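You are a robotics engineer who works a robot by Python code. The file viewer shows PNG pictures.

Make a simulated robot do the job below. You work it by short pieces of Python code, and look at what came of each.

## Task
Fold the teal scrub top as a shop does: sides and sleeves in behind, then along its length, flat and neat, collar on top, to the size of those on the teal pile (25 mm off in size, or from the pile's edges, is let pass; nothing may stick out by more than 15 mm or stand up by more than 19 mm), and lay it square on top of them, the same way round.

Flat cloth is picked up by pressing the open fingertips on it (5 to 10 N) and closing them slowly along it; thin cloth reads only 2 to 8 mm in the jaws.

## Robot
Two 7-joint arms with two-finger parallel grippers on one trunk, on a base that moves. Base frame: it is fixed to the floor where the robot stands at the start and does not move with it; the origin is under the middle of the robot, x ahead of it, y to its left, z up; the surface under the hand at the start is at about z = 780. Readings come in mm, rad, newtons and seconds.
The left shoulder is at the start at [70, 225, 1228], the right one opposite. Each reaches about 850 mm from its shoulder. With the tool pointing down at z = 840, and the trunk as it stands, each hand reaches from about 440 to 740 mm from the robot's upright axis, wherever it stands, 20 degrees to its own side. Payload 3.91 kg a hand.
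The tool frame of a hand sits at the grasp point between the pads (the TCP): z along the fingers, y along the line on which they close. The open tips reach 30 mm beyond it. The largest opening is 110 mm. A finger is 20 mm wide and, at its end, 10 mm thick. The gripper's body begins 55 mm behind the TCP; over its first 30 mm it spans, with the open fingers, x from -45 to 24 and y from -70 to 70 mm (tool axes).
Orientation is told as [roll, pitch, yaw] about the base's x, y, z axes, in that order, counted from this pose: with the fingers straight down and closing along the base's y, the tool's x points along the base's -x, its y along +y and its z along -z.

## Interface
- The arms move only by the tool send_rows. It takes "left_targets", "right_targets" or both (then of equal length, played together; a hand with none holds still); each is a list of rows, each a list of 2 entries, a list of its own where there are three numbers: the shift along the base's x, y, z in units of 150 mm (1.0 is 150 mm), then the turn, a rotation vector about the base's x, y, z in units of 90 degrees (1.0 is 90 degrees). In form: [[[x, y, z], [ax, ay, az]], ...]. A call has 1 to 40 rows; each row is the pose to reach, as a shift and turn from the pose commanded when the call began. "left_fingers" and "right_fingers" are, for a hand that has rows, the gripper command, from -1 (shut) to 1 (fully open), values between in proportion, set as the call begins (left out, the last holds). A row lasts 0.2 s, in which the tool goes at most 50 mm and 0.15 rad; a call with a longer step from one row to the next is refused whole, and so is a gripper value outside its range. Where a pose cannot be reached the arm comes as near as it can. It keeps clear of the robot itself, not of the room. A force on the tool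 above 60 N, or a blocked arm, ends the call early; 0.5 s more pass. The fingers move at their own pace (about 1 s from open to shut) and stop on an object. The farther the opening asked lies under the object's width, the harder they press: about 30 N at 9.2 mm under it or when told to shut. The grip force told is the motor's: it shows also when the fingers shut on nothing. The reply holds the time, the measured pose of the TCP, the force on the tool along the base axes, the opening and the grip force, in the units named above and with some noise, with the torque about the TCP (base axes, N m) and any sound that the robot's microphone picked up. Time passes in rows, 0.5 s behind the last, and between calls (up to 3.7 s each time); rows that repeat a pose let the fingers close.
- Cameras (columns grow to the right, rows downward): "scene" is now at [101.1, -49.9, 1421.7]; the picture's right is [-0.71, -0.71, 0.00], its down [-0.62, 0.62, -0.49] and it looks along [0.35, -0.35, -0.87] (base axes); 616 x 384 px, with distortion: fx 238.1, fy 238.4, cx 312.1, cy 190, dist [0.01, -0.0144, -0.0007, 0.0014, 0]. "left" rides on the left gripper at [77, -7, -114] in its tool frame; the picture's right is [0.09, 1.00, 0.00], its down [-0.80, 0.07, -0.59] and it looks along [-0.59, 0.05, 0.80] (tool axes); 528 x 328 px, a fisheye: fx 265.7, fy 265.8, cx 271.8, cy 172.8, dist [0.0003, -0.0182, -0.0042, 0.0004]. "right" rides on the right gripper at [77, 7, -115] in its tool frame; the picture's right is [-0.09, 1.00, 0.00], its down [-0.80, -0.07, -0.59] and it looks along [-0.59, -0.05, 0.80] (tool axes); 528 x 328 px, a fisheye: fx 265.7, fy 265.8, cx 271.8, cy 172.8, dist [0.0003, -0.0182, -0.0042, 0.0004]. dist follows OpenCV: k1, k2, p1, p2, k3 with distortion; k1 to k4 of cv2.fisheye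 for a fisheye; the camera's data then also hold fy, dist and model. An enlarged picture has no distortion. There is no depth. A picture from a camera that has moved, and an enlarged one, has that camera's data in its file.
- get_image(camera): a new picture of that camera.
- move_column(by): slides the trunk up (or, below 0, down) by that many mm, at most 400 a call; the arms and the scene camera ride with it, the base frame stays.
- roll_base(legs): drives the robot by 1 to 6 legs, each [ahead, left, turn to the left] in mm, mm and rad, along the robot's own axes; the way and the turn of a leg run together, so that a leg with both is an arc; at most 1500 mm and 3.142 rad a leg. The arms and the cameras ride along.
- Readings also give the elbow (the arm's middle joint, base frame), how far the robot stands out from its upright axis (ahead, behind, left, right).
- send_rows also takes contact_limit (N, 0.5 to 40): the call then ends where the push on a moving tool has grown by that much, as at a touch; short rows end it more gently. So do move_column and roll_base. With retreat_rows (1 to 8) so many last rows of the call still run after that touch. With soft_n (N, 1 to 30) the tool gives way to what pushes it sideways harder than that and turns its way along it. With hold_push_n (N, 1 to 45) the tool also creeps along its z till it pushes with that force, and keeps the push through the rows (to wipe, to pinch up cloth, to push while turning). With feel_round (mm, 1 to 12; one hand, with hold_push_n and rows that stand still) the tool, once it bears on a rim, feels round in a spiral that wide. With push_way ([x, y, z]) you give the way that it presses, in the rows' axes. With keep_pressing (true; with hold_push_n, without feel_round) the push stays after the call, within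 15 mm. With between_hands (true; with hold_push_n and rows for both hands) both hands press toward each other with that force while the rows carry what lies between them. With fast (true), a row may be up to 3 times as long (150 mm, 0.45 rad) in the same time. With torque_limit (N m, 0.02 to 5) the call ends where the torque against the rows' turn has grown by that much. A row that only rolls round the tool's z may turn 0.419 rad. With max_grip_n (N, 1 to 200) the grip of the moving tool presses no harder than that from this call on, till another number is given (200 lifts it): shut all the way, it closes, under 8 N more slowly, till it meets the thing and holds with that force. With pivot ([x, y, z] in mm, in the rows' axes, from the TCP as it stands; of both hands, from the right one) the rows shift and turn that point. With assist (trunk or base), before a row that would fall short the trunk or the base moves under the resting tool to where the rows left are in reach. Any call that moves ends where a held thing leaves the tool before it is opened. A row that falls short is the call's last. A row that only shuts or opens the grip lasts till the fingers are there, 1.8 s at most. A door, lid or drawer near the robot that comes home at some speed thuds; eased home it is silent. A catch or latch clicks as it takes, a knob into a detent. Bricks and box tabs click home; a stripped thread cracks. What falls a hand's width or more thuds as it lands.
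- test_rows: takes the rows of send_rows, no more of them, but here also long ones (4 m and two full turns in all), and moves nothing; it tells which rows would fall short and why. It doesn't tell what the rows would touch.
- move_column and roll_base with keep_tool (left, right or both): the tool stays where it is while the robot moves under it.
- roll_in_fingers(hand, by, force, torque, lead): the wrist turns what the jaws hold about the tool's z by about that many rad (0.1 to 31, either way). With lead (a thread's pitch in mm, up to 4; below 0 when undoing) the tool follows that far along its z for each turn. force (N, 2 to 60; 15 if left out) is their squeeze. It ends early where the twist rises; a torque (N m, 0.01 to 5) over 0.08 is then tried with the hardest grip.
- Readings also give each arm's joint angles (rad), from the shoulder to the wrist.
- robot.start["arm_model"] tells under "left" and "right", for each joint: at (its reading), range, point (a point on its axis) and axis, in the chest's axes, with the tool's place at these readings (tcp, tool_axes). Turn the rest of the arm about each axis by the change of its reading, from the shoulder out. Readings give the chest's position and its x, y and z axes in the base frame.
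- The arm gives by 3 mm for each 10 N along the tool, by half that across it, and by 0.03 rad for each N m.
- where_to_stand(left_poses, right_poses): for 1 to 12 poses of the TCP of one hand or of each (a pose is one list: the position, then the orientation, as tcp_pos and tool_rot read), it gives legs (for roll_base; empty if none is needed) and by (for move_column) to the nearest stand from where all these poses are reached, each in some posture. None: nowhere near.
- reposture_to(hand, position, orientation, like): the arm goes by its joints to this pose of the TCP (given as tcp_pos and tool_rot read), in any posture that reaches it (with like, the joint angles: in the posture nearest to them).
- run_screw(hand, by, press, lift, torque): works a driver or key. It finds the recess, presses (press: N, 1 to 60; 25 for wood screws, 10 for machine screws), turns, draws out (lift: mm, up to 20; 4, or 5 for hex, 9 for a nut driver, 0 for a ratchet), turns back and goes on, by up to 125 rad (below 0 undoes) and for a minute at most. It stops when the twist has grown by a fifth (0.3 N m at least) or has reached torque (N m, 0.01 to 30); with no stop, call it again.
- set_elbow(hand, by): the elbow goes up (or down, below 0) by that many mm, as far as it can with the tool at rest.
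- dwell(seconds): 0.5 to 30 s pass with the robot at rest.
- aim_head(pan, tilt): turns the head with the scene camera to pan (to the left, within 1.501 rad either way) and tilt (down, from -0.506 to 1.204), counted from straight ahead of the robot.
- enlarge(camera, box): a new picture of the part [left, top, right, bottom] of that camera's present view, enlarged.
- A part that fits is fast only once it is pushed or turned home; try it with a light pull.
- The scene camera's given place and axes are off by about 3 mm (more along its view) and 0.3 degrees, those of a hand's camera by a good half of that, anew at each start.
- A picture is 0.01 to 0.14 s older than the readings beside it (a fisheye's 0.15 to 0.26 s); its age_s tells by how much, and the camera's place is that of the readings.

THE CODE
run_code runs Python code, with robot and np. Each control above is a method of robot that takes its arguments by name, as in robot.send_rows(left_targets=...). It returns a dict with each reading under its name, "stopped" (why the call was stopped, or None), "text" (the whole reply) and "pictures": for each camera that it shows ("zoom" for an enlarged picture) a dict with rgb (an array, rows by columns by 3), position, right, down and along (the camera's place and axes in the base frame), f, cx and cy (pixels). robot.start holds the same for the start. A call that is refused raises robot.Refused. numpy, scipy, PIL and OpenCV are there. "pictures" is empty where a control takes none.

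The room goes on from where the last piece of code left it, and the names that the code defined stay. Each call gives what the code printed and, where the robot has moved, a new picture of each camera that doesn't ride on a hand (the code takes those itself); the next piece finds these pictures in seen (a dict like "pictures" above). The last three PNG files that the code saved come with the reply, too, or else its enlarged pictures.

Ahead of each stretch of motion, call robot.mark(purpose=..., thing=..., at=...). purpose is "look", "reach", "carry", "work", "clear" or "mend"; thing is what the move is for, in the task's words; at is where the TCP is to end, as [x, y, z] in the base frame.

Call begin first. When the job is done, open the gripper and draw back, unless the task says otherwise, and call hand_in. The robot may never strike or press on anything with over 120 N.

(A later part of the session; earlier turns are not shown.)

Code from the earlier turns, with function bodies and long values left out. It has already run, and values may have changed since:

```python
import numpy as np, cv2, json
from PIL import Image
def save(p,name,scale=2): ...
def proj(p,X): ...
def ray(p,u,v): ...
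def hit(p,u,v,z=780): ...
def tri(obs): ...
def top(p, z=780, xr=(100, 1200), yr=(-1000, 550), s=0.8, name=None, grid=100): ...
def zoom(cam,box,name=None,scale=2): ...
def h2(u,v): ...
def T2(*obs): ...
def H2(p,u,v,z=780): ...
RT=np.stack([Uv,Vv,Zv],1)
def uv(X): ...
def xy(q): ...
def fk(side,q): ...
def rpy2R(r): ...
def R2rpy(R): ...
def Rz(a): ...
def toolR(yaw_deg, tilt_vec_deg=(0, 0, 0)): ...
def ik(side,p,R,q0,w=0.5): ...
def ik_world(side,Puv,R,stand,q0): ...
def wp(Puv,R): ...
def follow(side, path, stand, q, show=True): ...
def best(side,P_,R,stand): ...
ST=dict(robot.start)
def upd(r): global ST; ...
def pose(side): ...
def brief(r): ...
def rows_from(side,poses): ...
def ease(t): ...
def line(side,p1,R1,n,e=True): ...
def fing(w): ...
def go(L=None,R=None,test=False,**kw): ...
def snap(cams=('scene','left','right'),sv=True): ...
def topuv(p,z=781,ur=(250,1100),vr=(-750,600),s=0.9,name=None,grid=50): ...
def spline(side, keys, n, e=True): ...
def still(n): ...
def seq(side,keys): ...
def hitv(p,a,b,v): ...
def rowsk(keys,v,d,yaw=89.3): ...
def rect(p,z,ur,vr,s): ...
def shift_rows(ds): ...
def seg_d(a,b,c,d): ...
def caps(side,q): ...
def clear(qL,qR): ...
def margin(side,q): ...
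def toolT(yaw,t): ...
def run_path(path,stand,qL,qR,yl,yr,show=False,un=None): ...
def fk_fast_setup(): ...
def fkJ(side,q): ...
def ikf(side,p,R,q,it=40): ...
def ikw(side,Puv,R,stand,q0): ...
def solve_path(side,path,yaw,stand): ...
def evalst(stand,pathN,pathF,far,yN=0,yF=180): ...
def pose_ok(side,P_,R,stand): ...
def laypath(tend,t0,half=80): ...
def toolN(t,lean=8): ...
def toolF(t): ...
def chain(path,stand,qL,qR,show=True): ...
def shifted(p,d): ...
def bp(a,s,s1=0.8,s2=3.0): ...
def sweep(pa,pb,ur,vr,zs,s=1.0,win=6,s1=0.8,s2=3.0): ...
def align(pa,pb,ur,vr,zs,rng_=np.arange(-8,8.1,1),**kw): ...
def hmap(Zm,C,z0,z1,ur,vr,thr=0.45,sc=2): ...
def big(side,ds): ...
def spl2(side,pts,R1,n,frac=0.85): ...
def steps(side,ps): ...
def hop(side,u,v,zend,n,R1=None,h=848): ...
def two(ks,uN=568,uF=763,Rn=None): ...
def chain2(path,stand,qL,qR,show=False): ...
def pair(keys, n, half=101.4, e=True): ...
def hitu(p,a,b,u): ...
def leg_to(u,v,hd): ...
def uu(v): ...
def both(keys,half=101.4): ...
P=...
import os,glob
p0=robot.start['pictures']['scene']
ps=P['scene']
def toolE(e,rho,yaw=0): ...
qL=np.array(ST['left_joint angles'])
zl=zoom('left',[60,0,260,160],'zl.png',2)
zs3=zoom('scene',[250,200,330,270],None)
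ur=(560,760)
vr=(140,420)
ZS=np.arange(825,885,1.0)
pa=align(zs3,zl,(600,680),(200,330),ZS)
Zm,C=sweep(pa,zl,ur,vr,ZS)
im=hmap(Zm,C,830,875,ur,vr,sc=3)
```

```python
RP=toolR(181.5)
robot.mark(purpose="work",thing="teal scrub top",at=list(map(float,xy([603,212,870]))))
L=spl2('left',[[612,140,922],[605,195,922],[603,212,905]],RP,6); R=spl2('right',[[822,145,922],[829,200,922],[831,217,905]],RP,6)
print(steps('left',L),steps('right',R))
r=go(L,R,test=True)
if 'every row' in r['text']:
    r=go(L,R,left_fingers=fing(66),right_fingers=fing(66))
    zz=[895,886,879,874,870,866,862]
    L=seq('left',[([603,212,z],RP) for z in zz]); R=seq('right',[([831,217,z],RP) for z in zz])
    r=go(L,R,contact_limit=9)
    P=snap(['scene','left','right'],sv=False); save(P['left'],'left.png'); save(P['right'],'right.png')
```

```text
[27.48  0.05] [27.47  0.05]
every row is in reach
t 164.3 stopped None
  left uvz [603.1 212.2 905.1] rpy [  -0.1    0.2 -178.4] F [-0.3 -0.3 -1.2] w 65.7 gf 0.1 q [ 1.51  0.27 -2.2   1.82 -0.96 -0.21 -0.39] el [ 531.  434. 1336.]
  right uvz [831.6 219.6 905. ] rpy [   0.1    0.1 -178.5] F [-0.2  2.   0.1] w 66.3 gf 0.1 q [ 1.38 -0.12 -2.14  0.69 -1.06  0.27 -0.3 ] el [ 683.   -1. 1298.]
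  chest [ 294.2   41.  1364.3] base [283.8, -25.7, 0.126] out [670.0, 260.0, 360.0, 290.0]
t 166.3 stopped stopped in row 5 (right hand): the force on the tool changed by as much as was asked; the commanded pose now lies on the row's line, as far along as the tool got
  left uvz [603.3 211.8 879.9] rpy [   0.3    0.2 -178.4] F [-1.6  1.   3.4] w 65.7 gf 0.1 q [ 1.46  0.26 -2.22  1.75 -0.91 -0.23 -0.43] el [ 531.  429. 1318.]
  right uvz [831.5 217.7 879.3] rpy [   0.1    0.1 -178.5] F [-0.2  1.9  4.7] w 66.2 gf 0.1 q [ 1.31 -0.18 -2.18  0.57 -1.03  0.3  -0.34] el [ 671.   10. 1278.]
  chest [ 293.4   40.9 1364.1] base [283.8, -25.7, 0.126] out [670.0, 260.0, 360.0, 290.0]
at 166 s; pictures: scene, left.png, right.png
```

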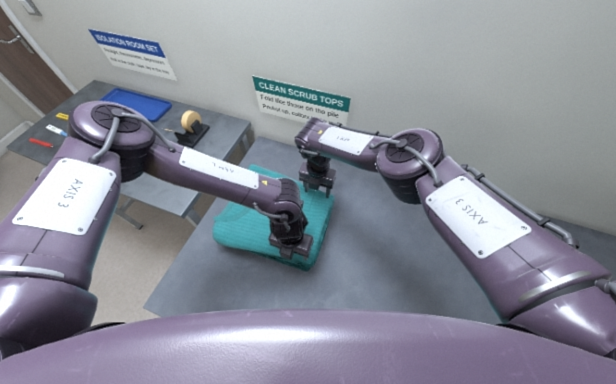

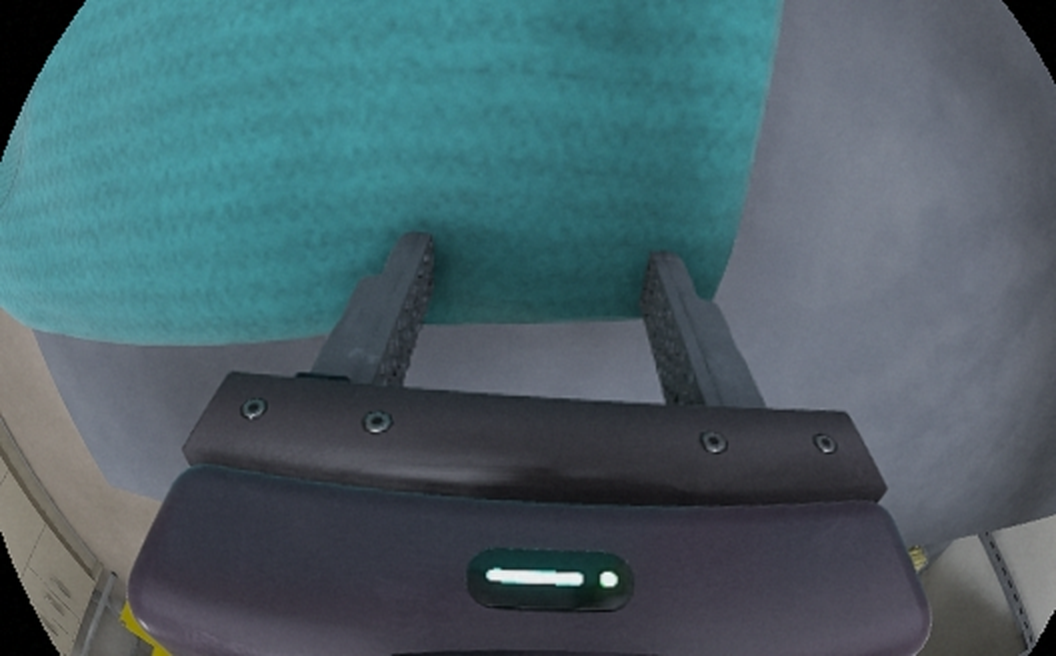

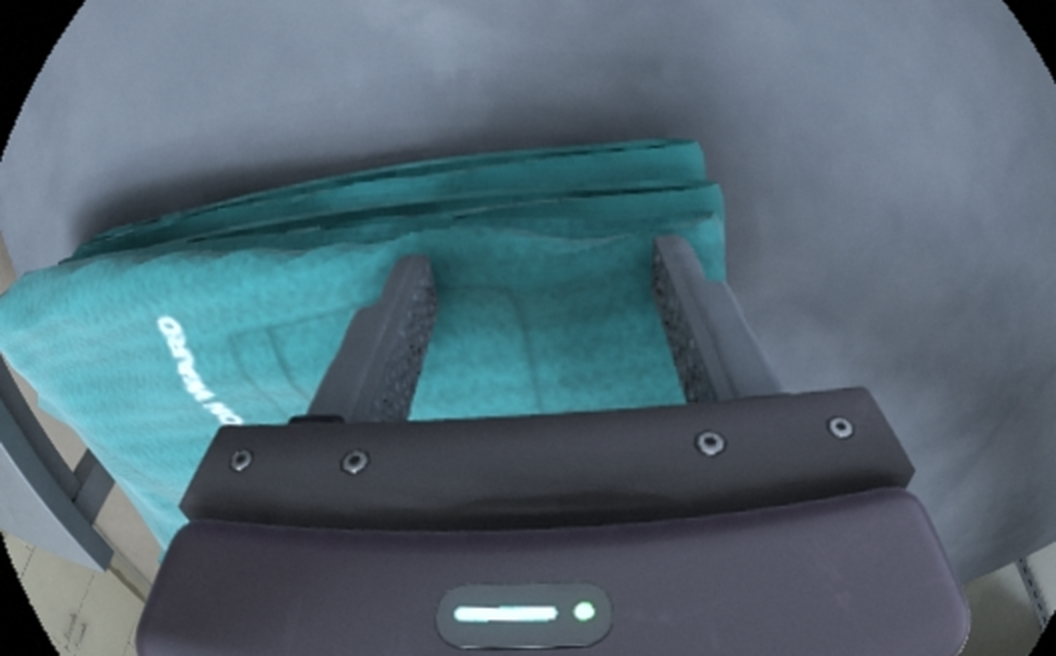

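```python
zs=zoom('scene',[200,150,350,280],'zs.png',2)
zr=zoom('right',[0,90,120,200],'zr.png',2)
topuv(zs,858,(520,920),(100,600),2.2,'top.png');
```

```text
at 166 s; pictures: zs.png, zr.png, top.png
```

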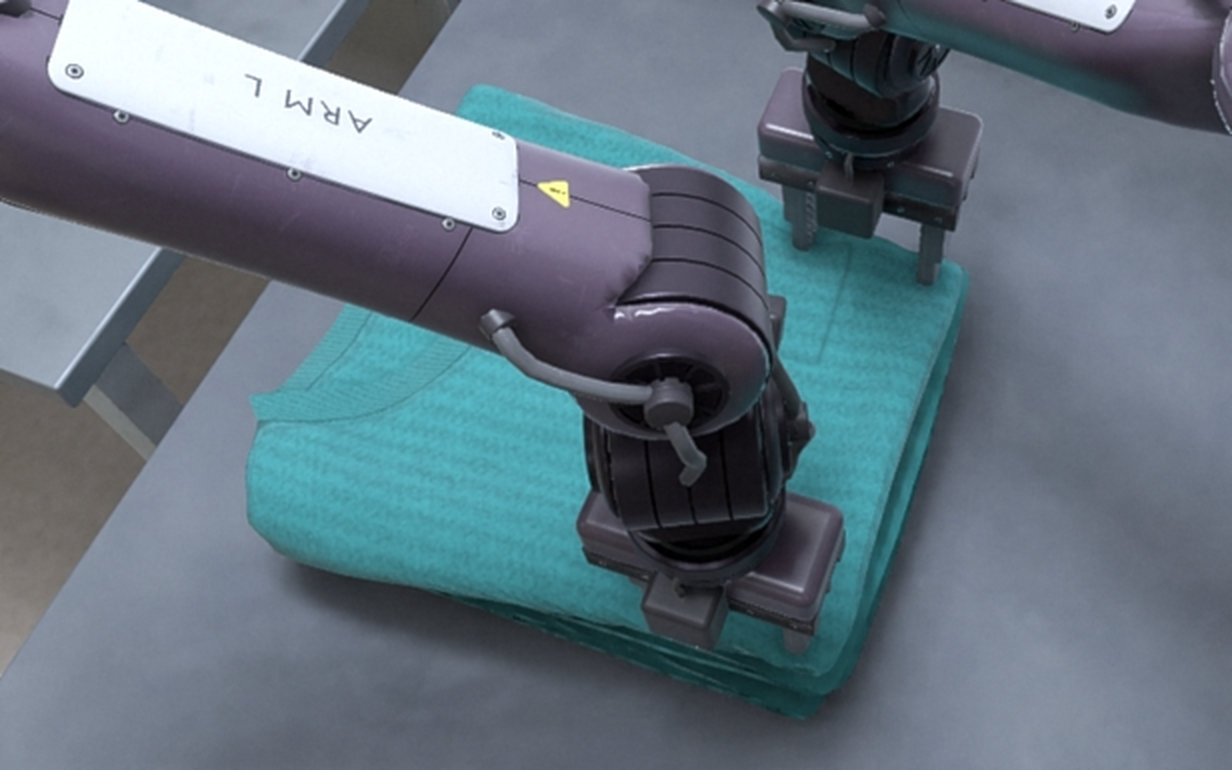

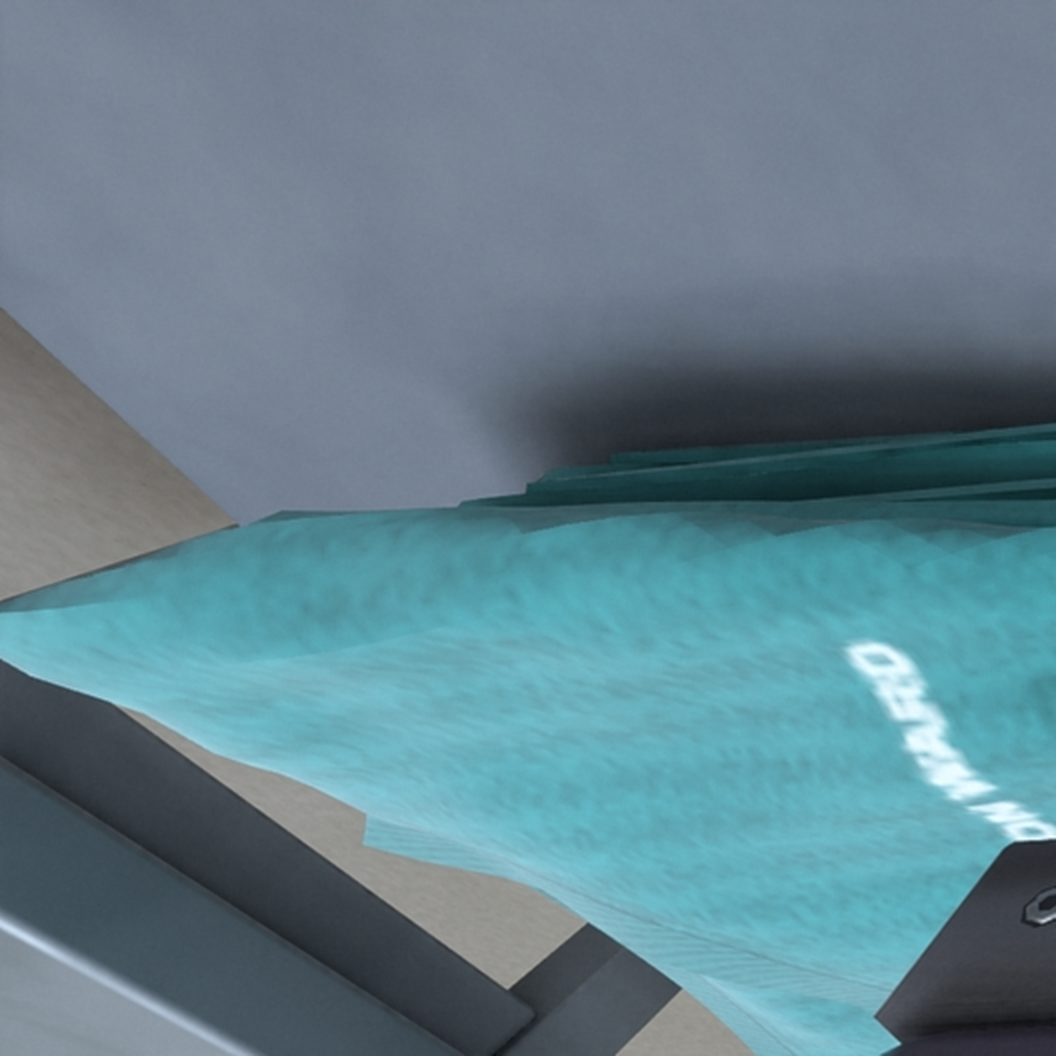

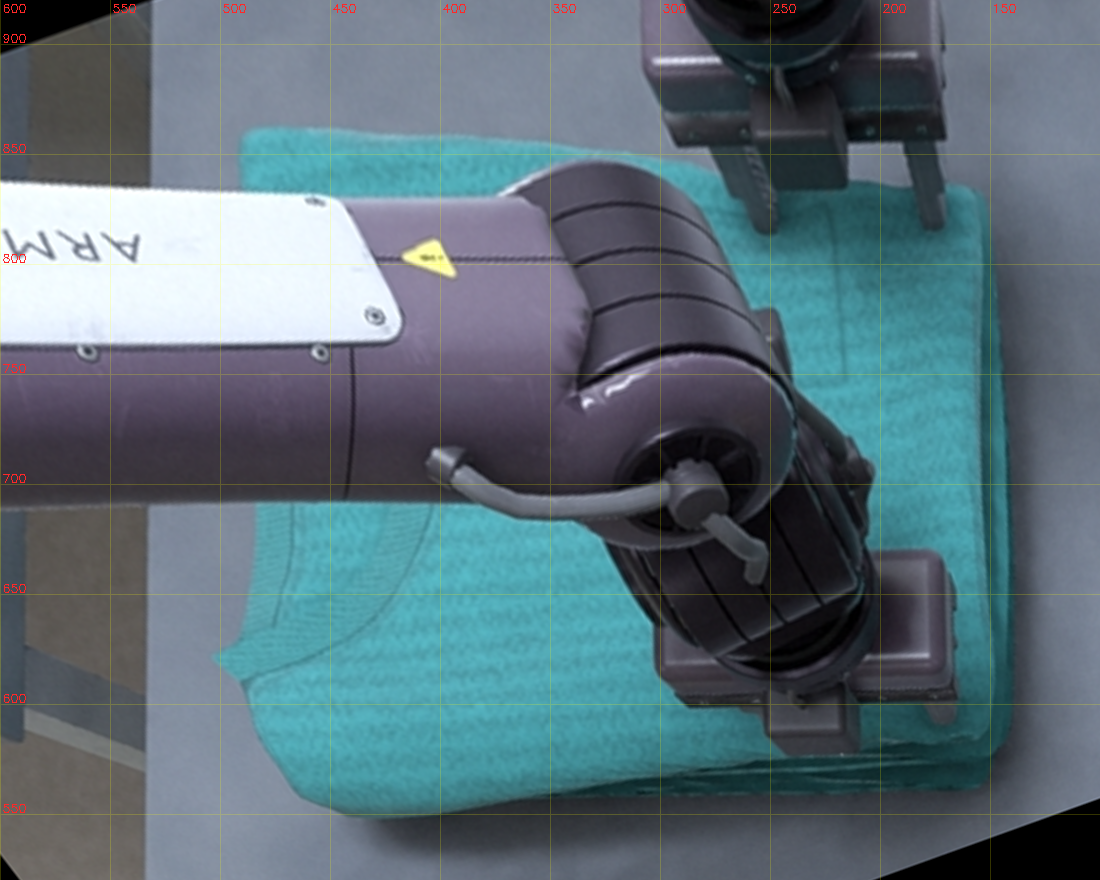

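```python
qL0=np.array(ST['left_joint angles']); qR0=np.array(ST['right_joint angles'])
Lp=[([600,300,950],toolE(90,-90)),([590,450,950],toolE(70,-120)),([570,560,920],toolE(40,-160)),([560,570,875],toolE(20,-180)),([555,475,858],toolE(20,-180)),([580,475,855],toolE(20,-135)),([605,475,852],toolE(20,-90)),([605,550,880],toolE(20,-90)),([730,580,900],toolE(20,-50)),([852,560,885],toolE(20,0)),([852,495,862],toolE(20,0)),([830,495,857],toolE(20,-45)),([803,495,852],toolE(20,-90))]
Rp=[([800,250,930],toolR(180)),([700,330,920],toolR(180)),([620,400,879],toolR(180)),([700,400,920],toolR(180)),([800,410,879],toolR(180)),([835,440,879],toolR(180)),([715,200,879],toolR(180))]
res=[]
for su in (295,):
  for sv in (130,180,230):
    for hd in (5,15,25,35):
      for cz in (1100,1180,1260):
        stand=(su,sv,hd,cz); q=qL0; eL=[]
        for P_,R_ in Lp: q,e=ikw('left',P_,R_,stand,q); eL.append(round(e))
        q=qR0; eR=[]
        for P_,R_ in Rp: q,e=ikw('right',P_,R_,stand,q); eR.append(round(e))
        res.append((max(eL)+max(eR),stand,eL,eR))
res.sort(key=lambda x:x[0])
for x in res[:14]: print(x)
```

```text
(0, (295, 230, 15, 1100), [0, 0, 0, 0, 0, 0, 0, 0, 0, 0, 0, 0, 0], [0, 0, 0, 0, 0, 0, 0])
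(0, (295, 230, 15, 1180), [0, 0, 0, 0, 0, 0, 0, 0, 0, 0, 0, 0, 0], [0, 0, 0, 0, 0, 0, 0])
(7, (295, 230, 25, 1100), [0, 0, 0, 0, 0, 0, 0, 0, 0, 7, 0, 0, 0], [0, 0, 0, 0, 0, 0, 0])
(23, (295, 180, 15, 1100), [0, 0, 0, 0, 0, 0, 0, 0, 0, 0, 0, 0, 0], [0, 0, 0, 0, 0, 23, 0])
(24, (295, 180, 25, 1100), [0, 0, 0, 0, 0, 0, 0, 0, 0, 24, 7, 0, 0], [0, 0, 0, 0, 0, 0, 0])
(24, (295, 230, 25, 1180), [0, 0, 0, 0, 0, 0, 0, 0, 0, 24, 12, 0, 0], [0, 0, 0, 0, 0, 0, 0])
(34, (295, 230, 5, 1100), [0, 0, 0, 0, 0, 0, 0, 0, 0, 0, 0, 0, 0], [0, 0, 0, 0, 8, 34, 0])
(35, (295, 230, 5, 1180), [0, 0, 0, 0, 0, 0, 0, 0, 0, 0, 0, 0, 0], [0, 0, 0, 0, 8, 35, 0])
(38, (295, 180, 15, 1180), [0, 0, 0, 0, 0, 0, 0, 0, 0, 13, 0, 0, 0], [0, 0, 0, 0, 0, 25, 0])
(39, (295, 230, 5, 1260), [0, 0, 0, 0, 0, 0, 0, 0, 0, 0, 0, 0, 0], [0, 0, 0, 0, 13, 39, 13])
(53, (295, 180, 35, 1100), [0, 0, 0, 0, 0, 0, 0, 0, 0, 53, 36, 23, 12], [0, 0, 0, 0, 0, 0, 0])
(60, (295, 180, 5, 1100), [0, 0, 0, 0, 0, 0, 0, 0, 0, 0, 0, 0, 0], [0, 0, 6, 9, 34, 60, 0])
(61, (295, 180, 5, 1180), [0, 0, 0, 0, 0, 0, 0, 0, 0, 0, 0, 0, 0], [0, 0, 8, 9, 35, 61, 0])
(61, (295, 180, 25, 1260), [0, 0, 0, 0, 0, 0, 0, 0, 0, 61, 49, 38, 24], [0, 0, 0, 0, 0, 0, 0])
at 166 s; pictures: none, as the robot has not moved
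```

```python
robot.mark(purpose="reach",thing="teal scrub top",at=list(map(float,xy([615,385,945]))))
L=spl2('left',[[603,214,915],[603,222,945]],RP,4); R=spl2('right',[[831,217,915],[825,205,945]],RP,4)
r=go(L,R,test=True)
if 'every row' in r['text']:
    r=go(L,R,left_fingers=fing(40))
    lg=leg_to(292,226,15); print(lg)
    r=upd(robot.roll_base(legs=[lg])); brief(r)
    r=upd(robot.move_column(by=-180,keep_tool='both')); brief(r)
    P=snap(['scene','left','right'])
```

```text
every row is in reach
t 168.6 stopped None
  left uvz [603.1 221.3 944. ] rpy [  -0.1    0.  -178.4] F [-0.7 -1.5 -2.7] w 40.4 gf 0.1 q [ 1.59  0.34 -2.14  1.92 -1.03 -0.17 -0.36] el [ 521.  450. 1359.]
  right uvz [824.5 201.2 944.1] rpy [   0.1    0.1 -178.5] F [2.  1.3 0. ] w 66.3 gf 0.0 q [ 1.48  0.03 -2.04  0.97 -1.12  0.18 -0.25] el [ 708.  -40. 1328.]
  chest [ 294.3   41.1 1364.3] base [283.8, -25.7, 0.126] out [660.0, 260.0, 380.0, 300.0]
[65.52826350972992, 178.23200985421994, -0.08236676870014176]
t 170.7 stopped None
  left uvz [625.7 382.5 943.8] rpy [  0.   0. 177.] F [ 0.2 -1.3 -1.1] w 40.4 gf 0.0 q [ 1.59  0.34 -2.14  1.92 -1.03 -0.17 -0.36] el [ 562.  617. 1359.]
  right uvz [844.8 345.  943.7] rpy [ -0.1  -0.1 176.9] F [-0.4  1.5  1.8] w 66.3 gf 0.1 q [ 1.48  0.03 -2.04  0.96 -1.12  0.18 -0.25] el [ 709.  113. 1328.]
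  chest [ 303.4  228.2 1364.2] base [338.1, 154.7, 0.045] out [660.0, 260.0, 380.0, 300.0]
t 174.0 stopped None
  left uvz [625.8 381.4 945. ] rpy [ -0.1   0.1 177. ] F [ 1.4 -1.7 -0.5] w 40.4 gf 0.0 q [ 1.95  0.46 -1.86  2.16 -1.29  0.21 -0.21] el [ 526.  641. 1284.]
  right uvz [844.8 344.  945.1] rpy [ -0.2  -0.1 176.8] F [ 0.4  1.5 -0.1] w 66.3 gf 0.0 q [ 1.8   0.13 -1.88  1.18 -1.4   0.32 -0.2 ] el [ 711.   85. 1249.]
  chest [ 302.2  226.7 1186.3] base [338.0, 154.7, 0.045] out [660.0, 260.0, 410.0, 320.0]
at 174 s; pictures: scene, scene.png, left.png, right.png
```

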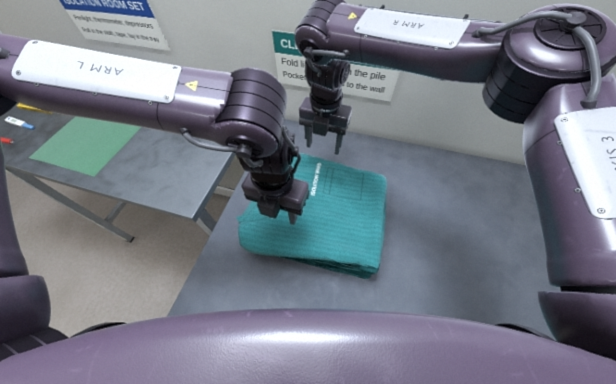

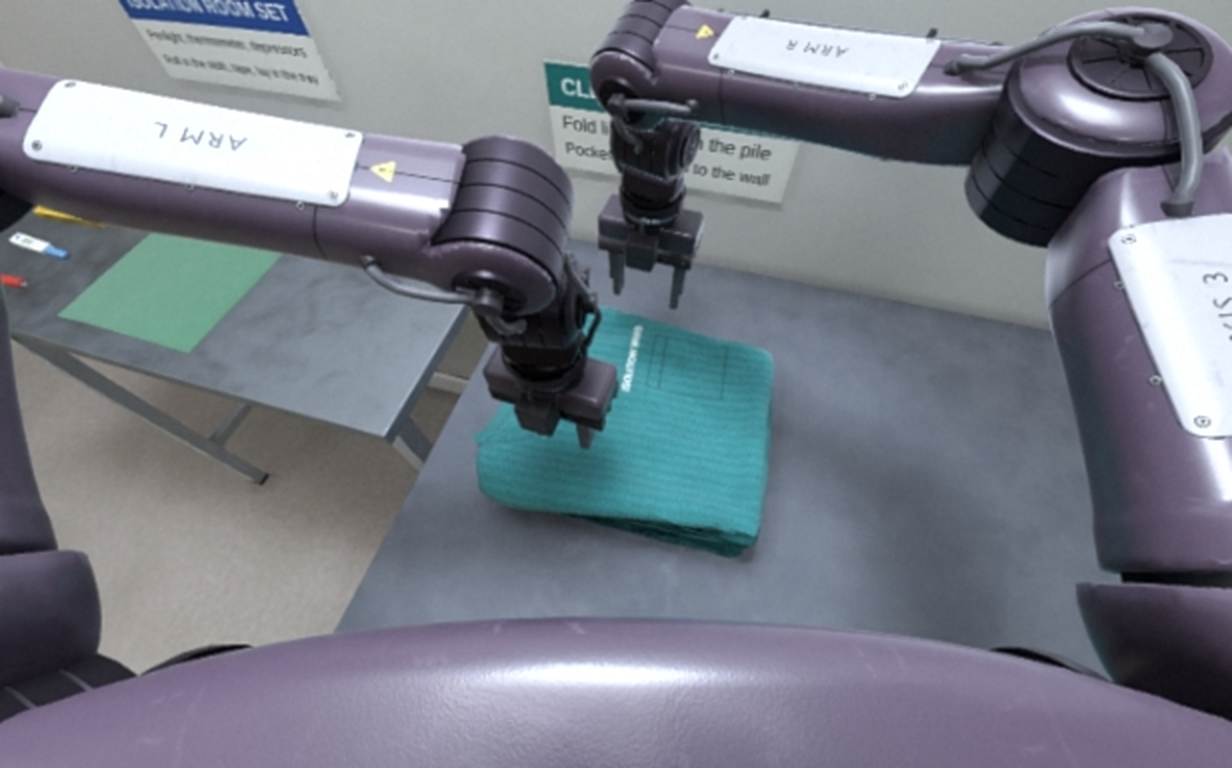

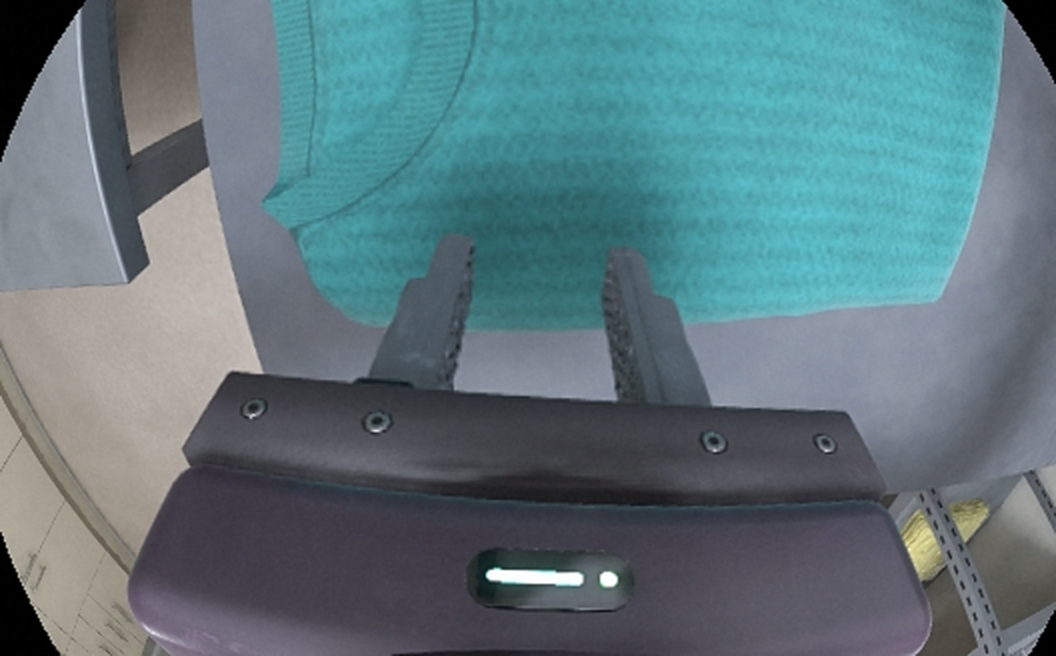

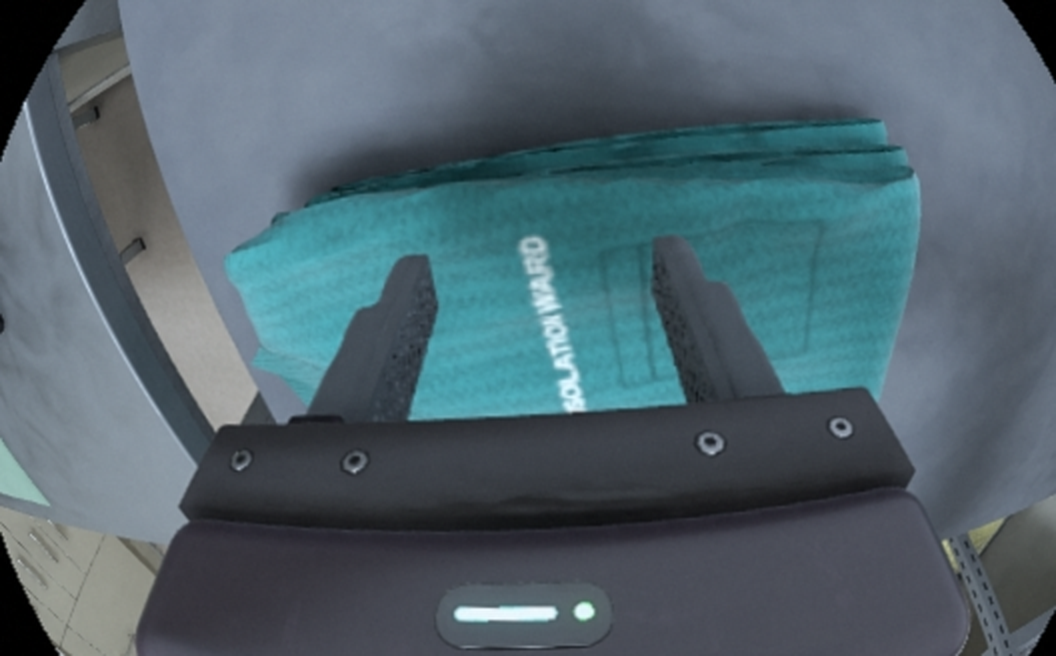

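```python
X,e=T2((P['scene'],388,433),(P['left'],128,282)); print('other table corner',uv(X).round(),e)
Pk=P
zsA=zoom('scene',[225,140,400,290],None); zrA=zoom('right',[100,50,330,220],None); zlA=zoom('left',[110,0,330,190],None)
keys=[([615,450,955],toolE(72,-115)),([598,530,935],toolE(45,-155)),([585,560,885],toolE(22,-180))]
L=spline('left',keys,20); L.append(L[-1]); print(steps('left',L))
r=go(L,None,test=True)
if 'every row' in r['text'] and steps('left',L)[1]<0.15:
    robot.mark(purpose="reach",thing="near shoulder fold of the teal scrub top",at=list(map(float,xy([585,560,885]))))
    r=go(L,None,left_fingers=fing(36))
    P=snap(['scene','left','right'])
```

```text
other table corner [592. 603. 863.] [1.1 1.1]
[17.36  0.16]
every row is in reach
at 174 s; pictures: scene, 370_zoom.png, 371_zoom.png, 372_zoom.png
```

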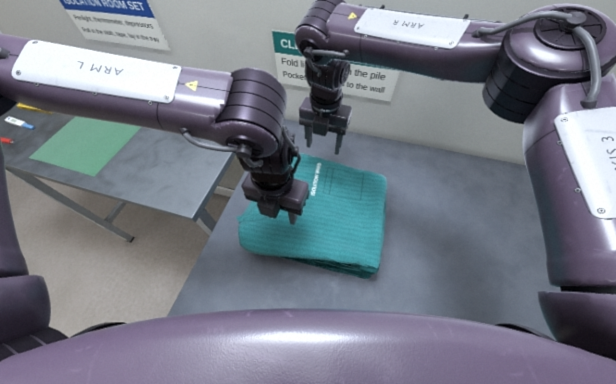

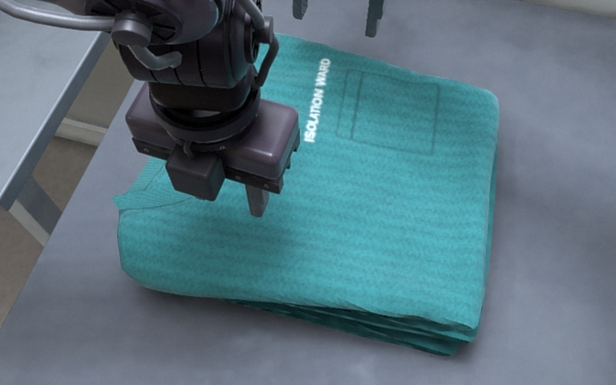

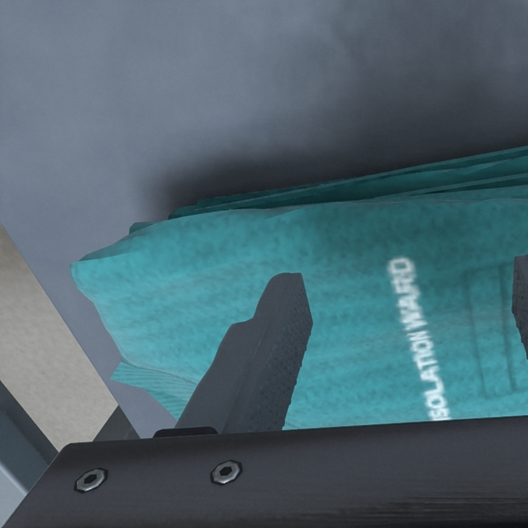

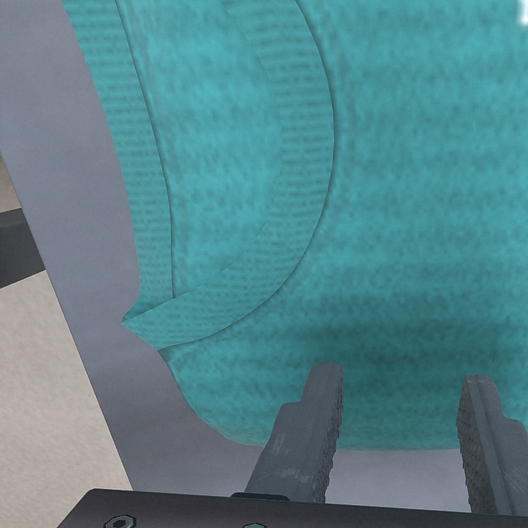

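```python
ps=Pk['scene']
for nm,(a,b) in dict(corner=(388,433),edge_far=(468,303),front=(200,378),front2=(20,335)).items(): print(nm,uv(H2(ps,a,b,863)).round())
for (a,b) in ((128,282),(110,170),(85,30)): print('L',uv(H2(Pk['left'],a,b,863)).round())
for (a,b) in ((35,120),(100,330),(180,440)): print('R',uv(H2(Pk['right'],a,b,863)).round())
X,e=T2((ps,189,350),(Pk['right'],48,503)); print('green',uv(X).round(),e)
a=topuv(ps,863,(450,1100),(400,1100),1.0); b=topuv(Pk['right'],863,(450,1100),(400,1100),1.0)
Image.fromarray(np.hstack([a,b])).save('top.png')
```

```text
corner [591. 602. 863.]
edge_far [808. 598. 863.]
front [597. 881. 863.]
front2 [ 587. 1196.  863.]
L [592. 605. 863.]
L [656. 594. 863.]
L [731. 599. 863.]
R [963. 599. 863.]
R [827. 618. 863.]
R [734. 607. 863.]
green [636. 940. 860.] [5.1 5.1]
at 174 s; pictures: top.png
```

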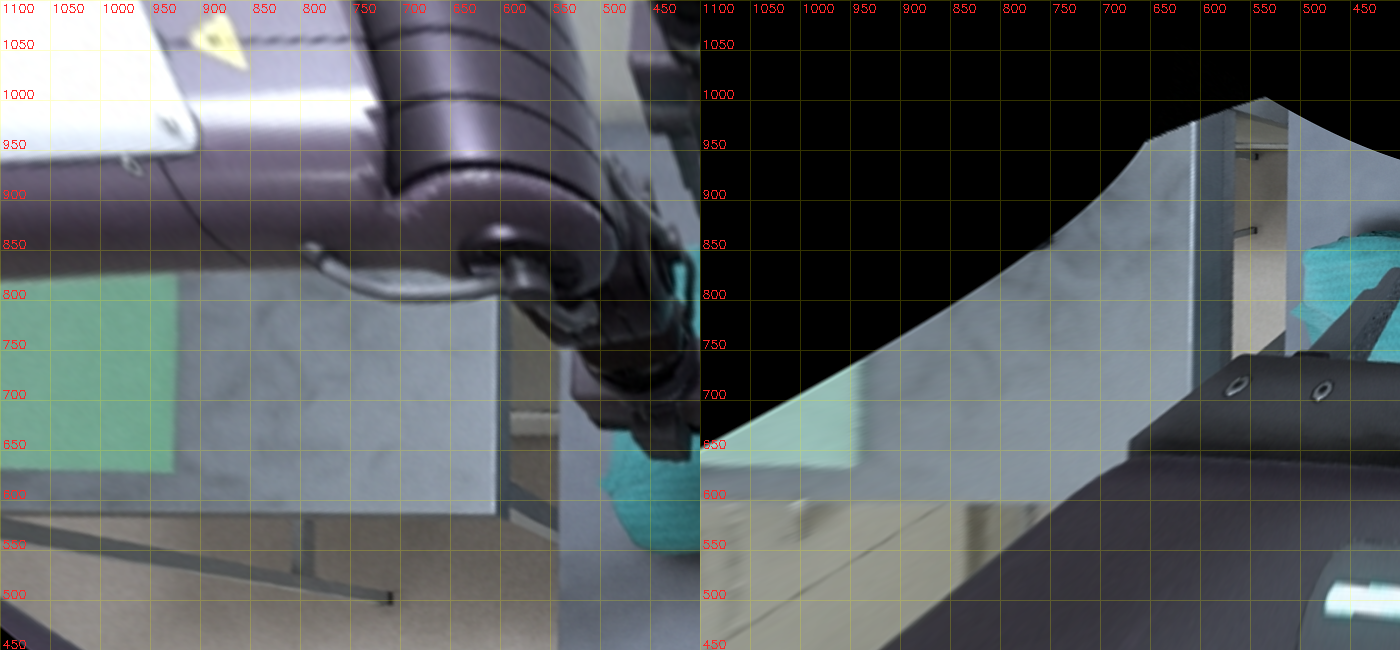

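```python
def handpts(Puv,R):
    M=RT.T@R; Puv=np.array(Puv,float)
    box=lambda xs,ys,zs:[(x,y,z) for x in xs for y in ys for z in zs]
    pts=box((-25,24),(-70,0,70),(-55,-100))+box((-45,),(-22,22),(-55,-90))+box((55,100),(-32,32),(-95,-140))+[(45*np.cos(a),45*np.sin(a),z) for a in np.arange(8)*np.pi/4 for z in (-110,-135,-160)]+[(62*np.cos(a),62*np.sin(a),z) for a in np.arange(8)*np.pi/4 for z in (-190,-230)]
    return Puv+np.array(pts,float)@M.T
def tabclr(Puv,R):
    Q=handpts(Puv,R); d=np.maximum(np.c_[590-Q[:,0],601-Q[:,1],Q[:,2]-864],0); return round(float(np.linalg.norm(d,axis=1).min())), round(float(Q[:,2].min()))
keys=[([632,450,950],toolE(70,-130)),([640,515,925],toolE(45,-180))]
L=spline('left',keys,19); L.append(L[-1]); print(steps('left',L),min(tabclr(uv(p_),R_) for p_,R_ in L))
r=go(L,None,test=True)
if 'every row' in r['text'] and steps('left',L)[1]<0.15:
    robot.mark(purpose="reach",thing="near shoulder fold of the teal scrub top",at=list(map(float,xy([640,515,925]))))
    r=go(L,None,left_fingers=fing(36))
    P=snap(['scene','left','right'])
```

```text
[10.59  0.15] (57, 921)
every row is in reach
at 174 s; pictures: scene
```

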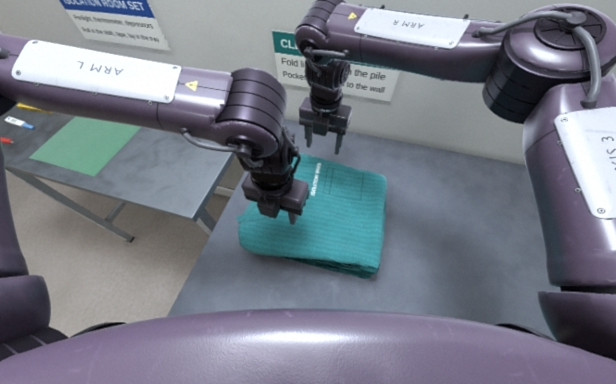

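```python
L=spline('left',keys,21); L.append(L[-1]); print(steps('left',L),min(tabclr(uv(p_),R_) for p_,R_ in L))
robot.mark(purpose="reach",thing="near shoulder fold of the teal scrub top",at=list(map(float,xy([640,515,925]))))
r=go(L,None,left_fingers=fing(36))
P=snap(['scene','left','right'])
```

```text
[9.59 0.14] (57, 921)
t 178.4 stopped None
  left uvz [639.8 515.7 923.5] rpy [ -0.4 -44.9 -90. ] F [ 0.3 -1.3 -3.9] w 36.4 gf 0.0 q [ 1.66  1.22 -1.86  1.91 -1.    0.66  0.53] el [ 351.  757. 1189.]
  right uvz [844.7 344.5 944.5] rpy [ -0.1  -0.1 176.8] F [0.2 2.5 0.9] w 66.3 gf 0.1 q [ 1.8   0.13 -1.88  1.18 -1.4   0.32 -0.21] el [ 712.   84. 1248.]
  chest [ 301.6  227.9 1184. ] base [338.0, 154.7, 0.045] out [660.0, 260.0, 570.0, 320.0]
at 178 s; pictures: scene, scene.png, left.png, right.png
```

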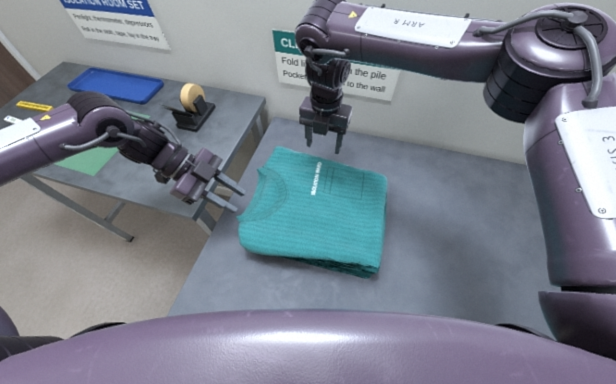

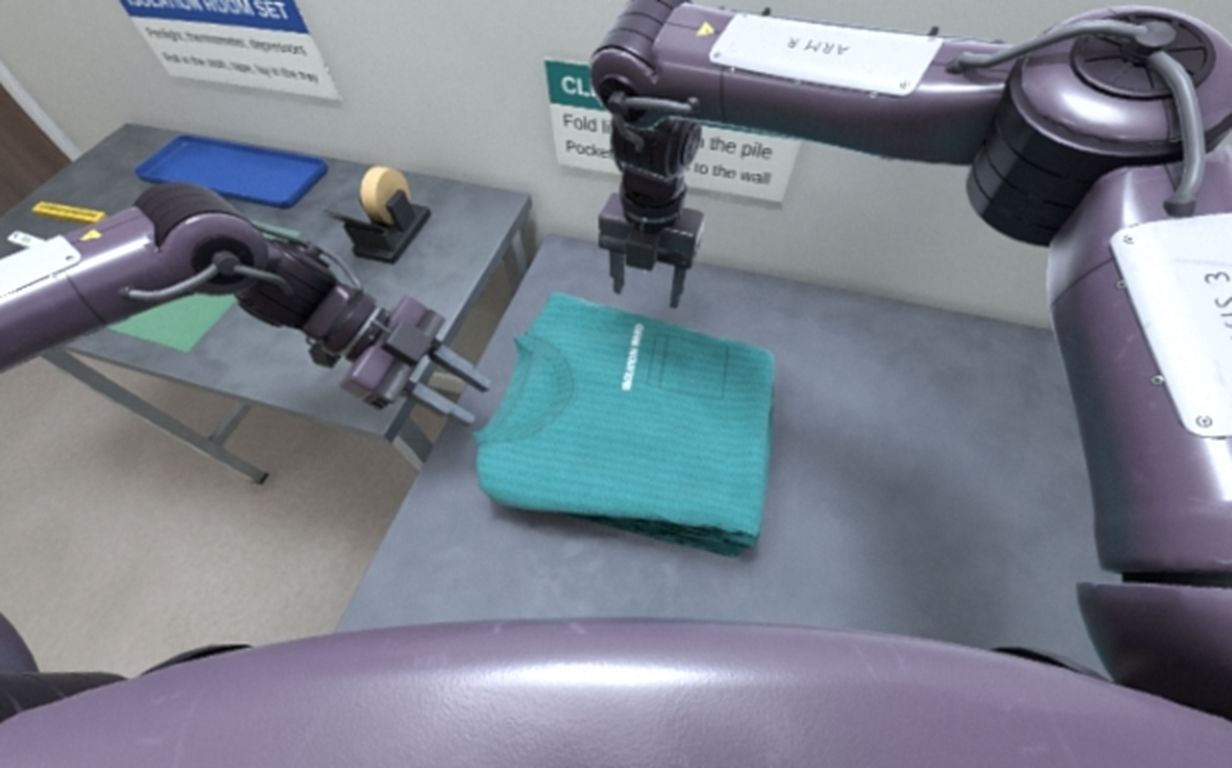

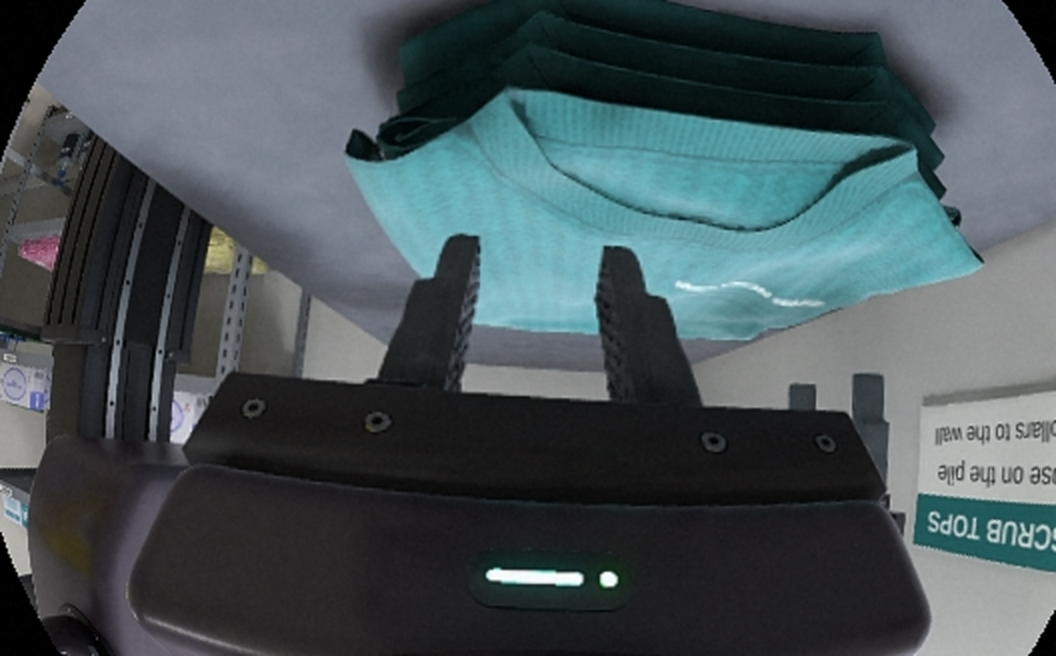

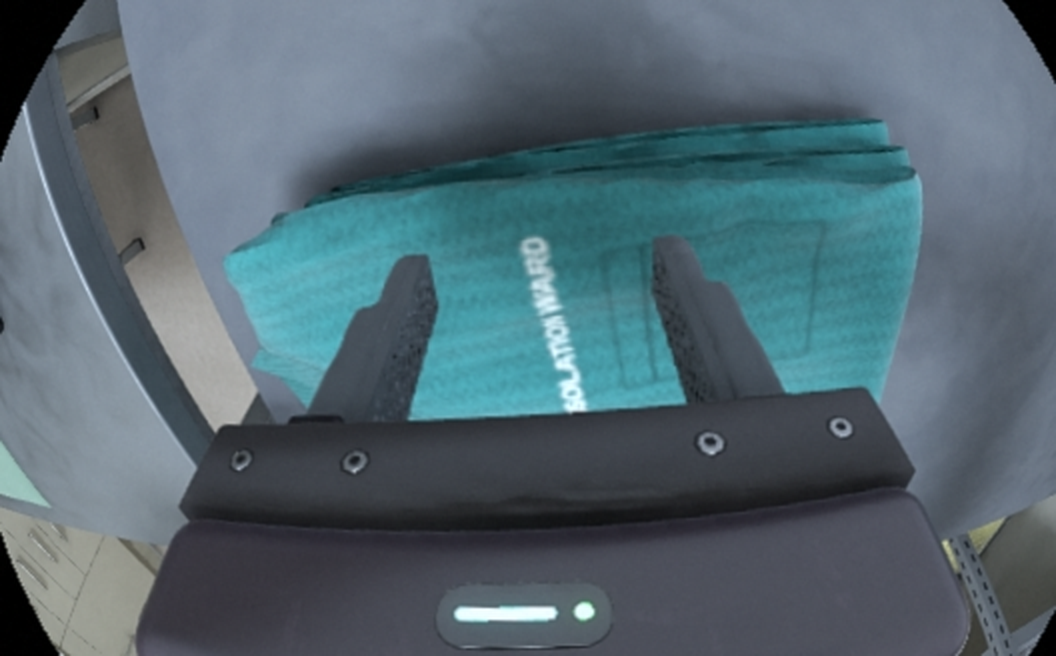

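```python
def saveg(p,name,gam=0.55,rot=True,sc=2):
    im=(255*(p['rgb']/255.)**gam).astype(np.uint8); im=cv2.resize(im,None,fx=sc,fy=sc,interpolation=cv2.INTER_CUBIC)
    if rot: im=im[::-1,::-1]
    Image.fromarray(im).save(name)
zn=zoom('left',[160,30,250,120]); zf=zoom('left',[430,70,510,150]); zsB=zoom('scene',[225,135,400,290])
saveg(zn,'zl.png'); saveg(zf,'zl2.png'); topuv(zsB,858,(520,920),(100,600),2.2,'top.png');
LB=P['left']
```

```text
at 178 s; pictures: zl.png, zl2.png, top.png
```

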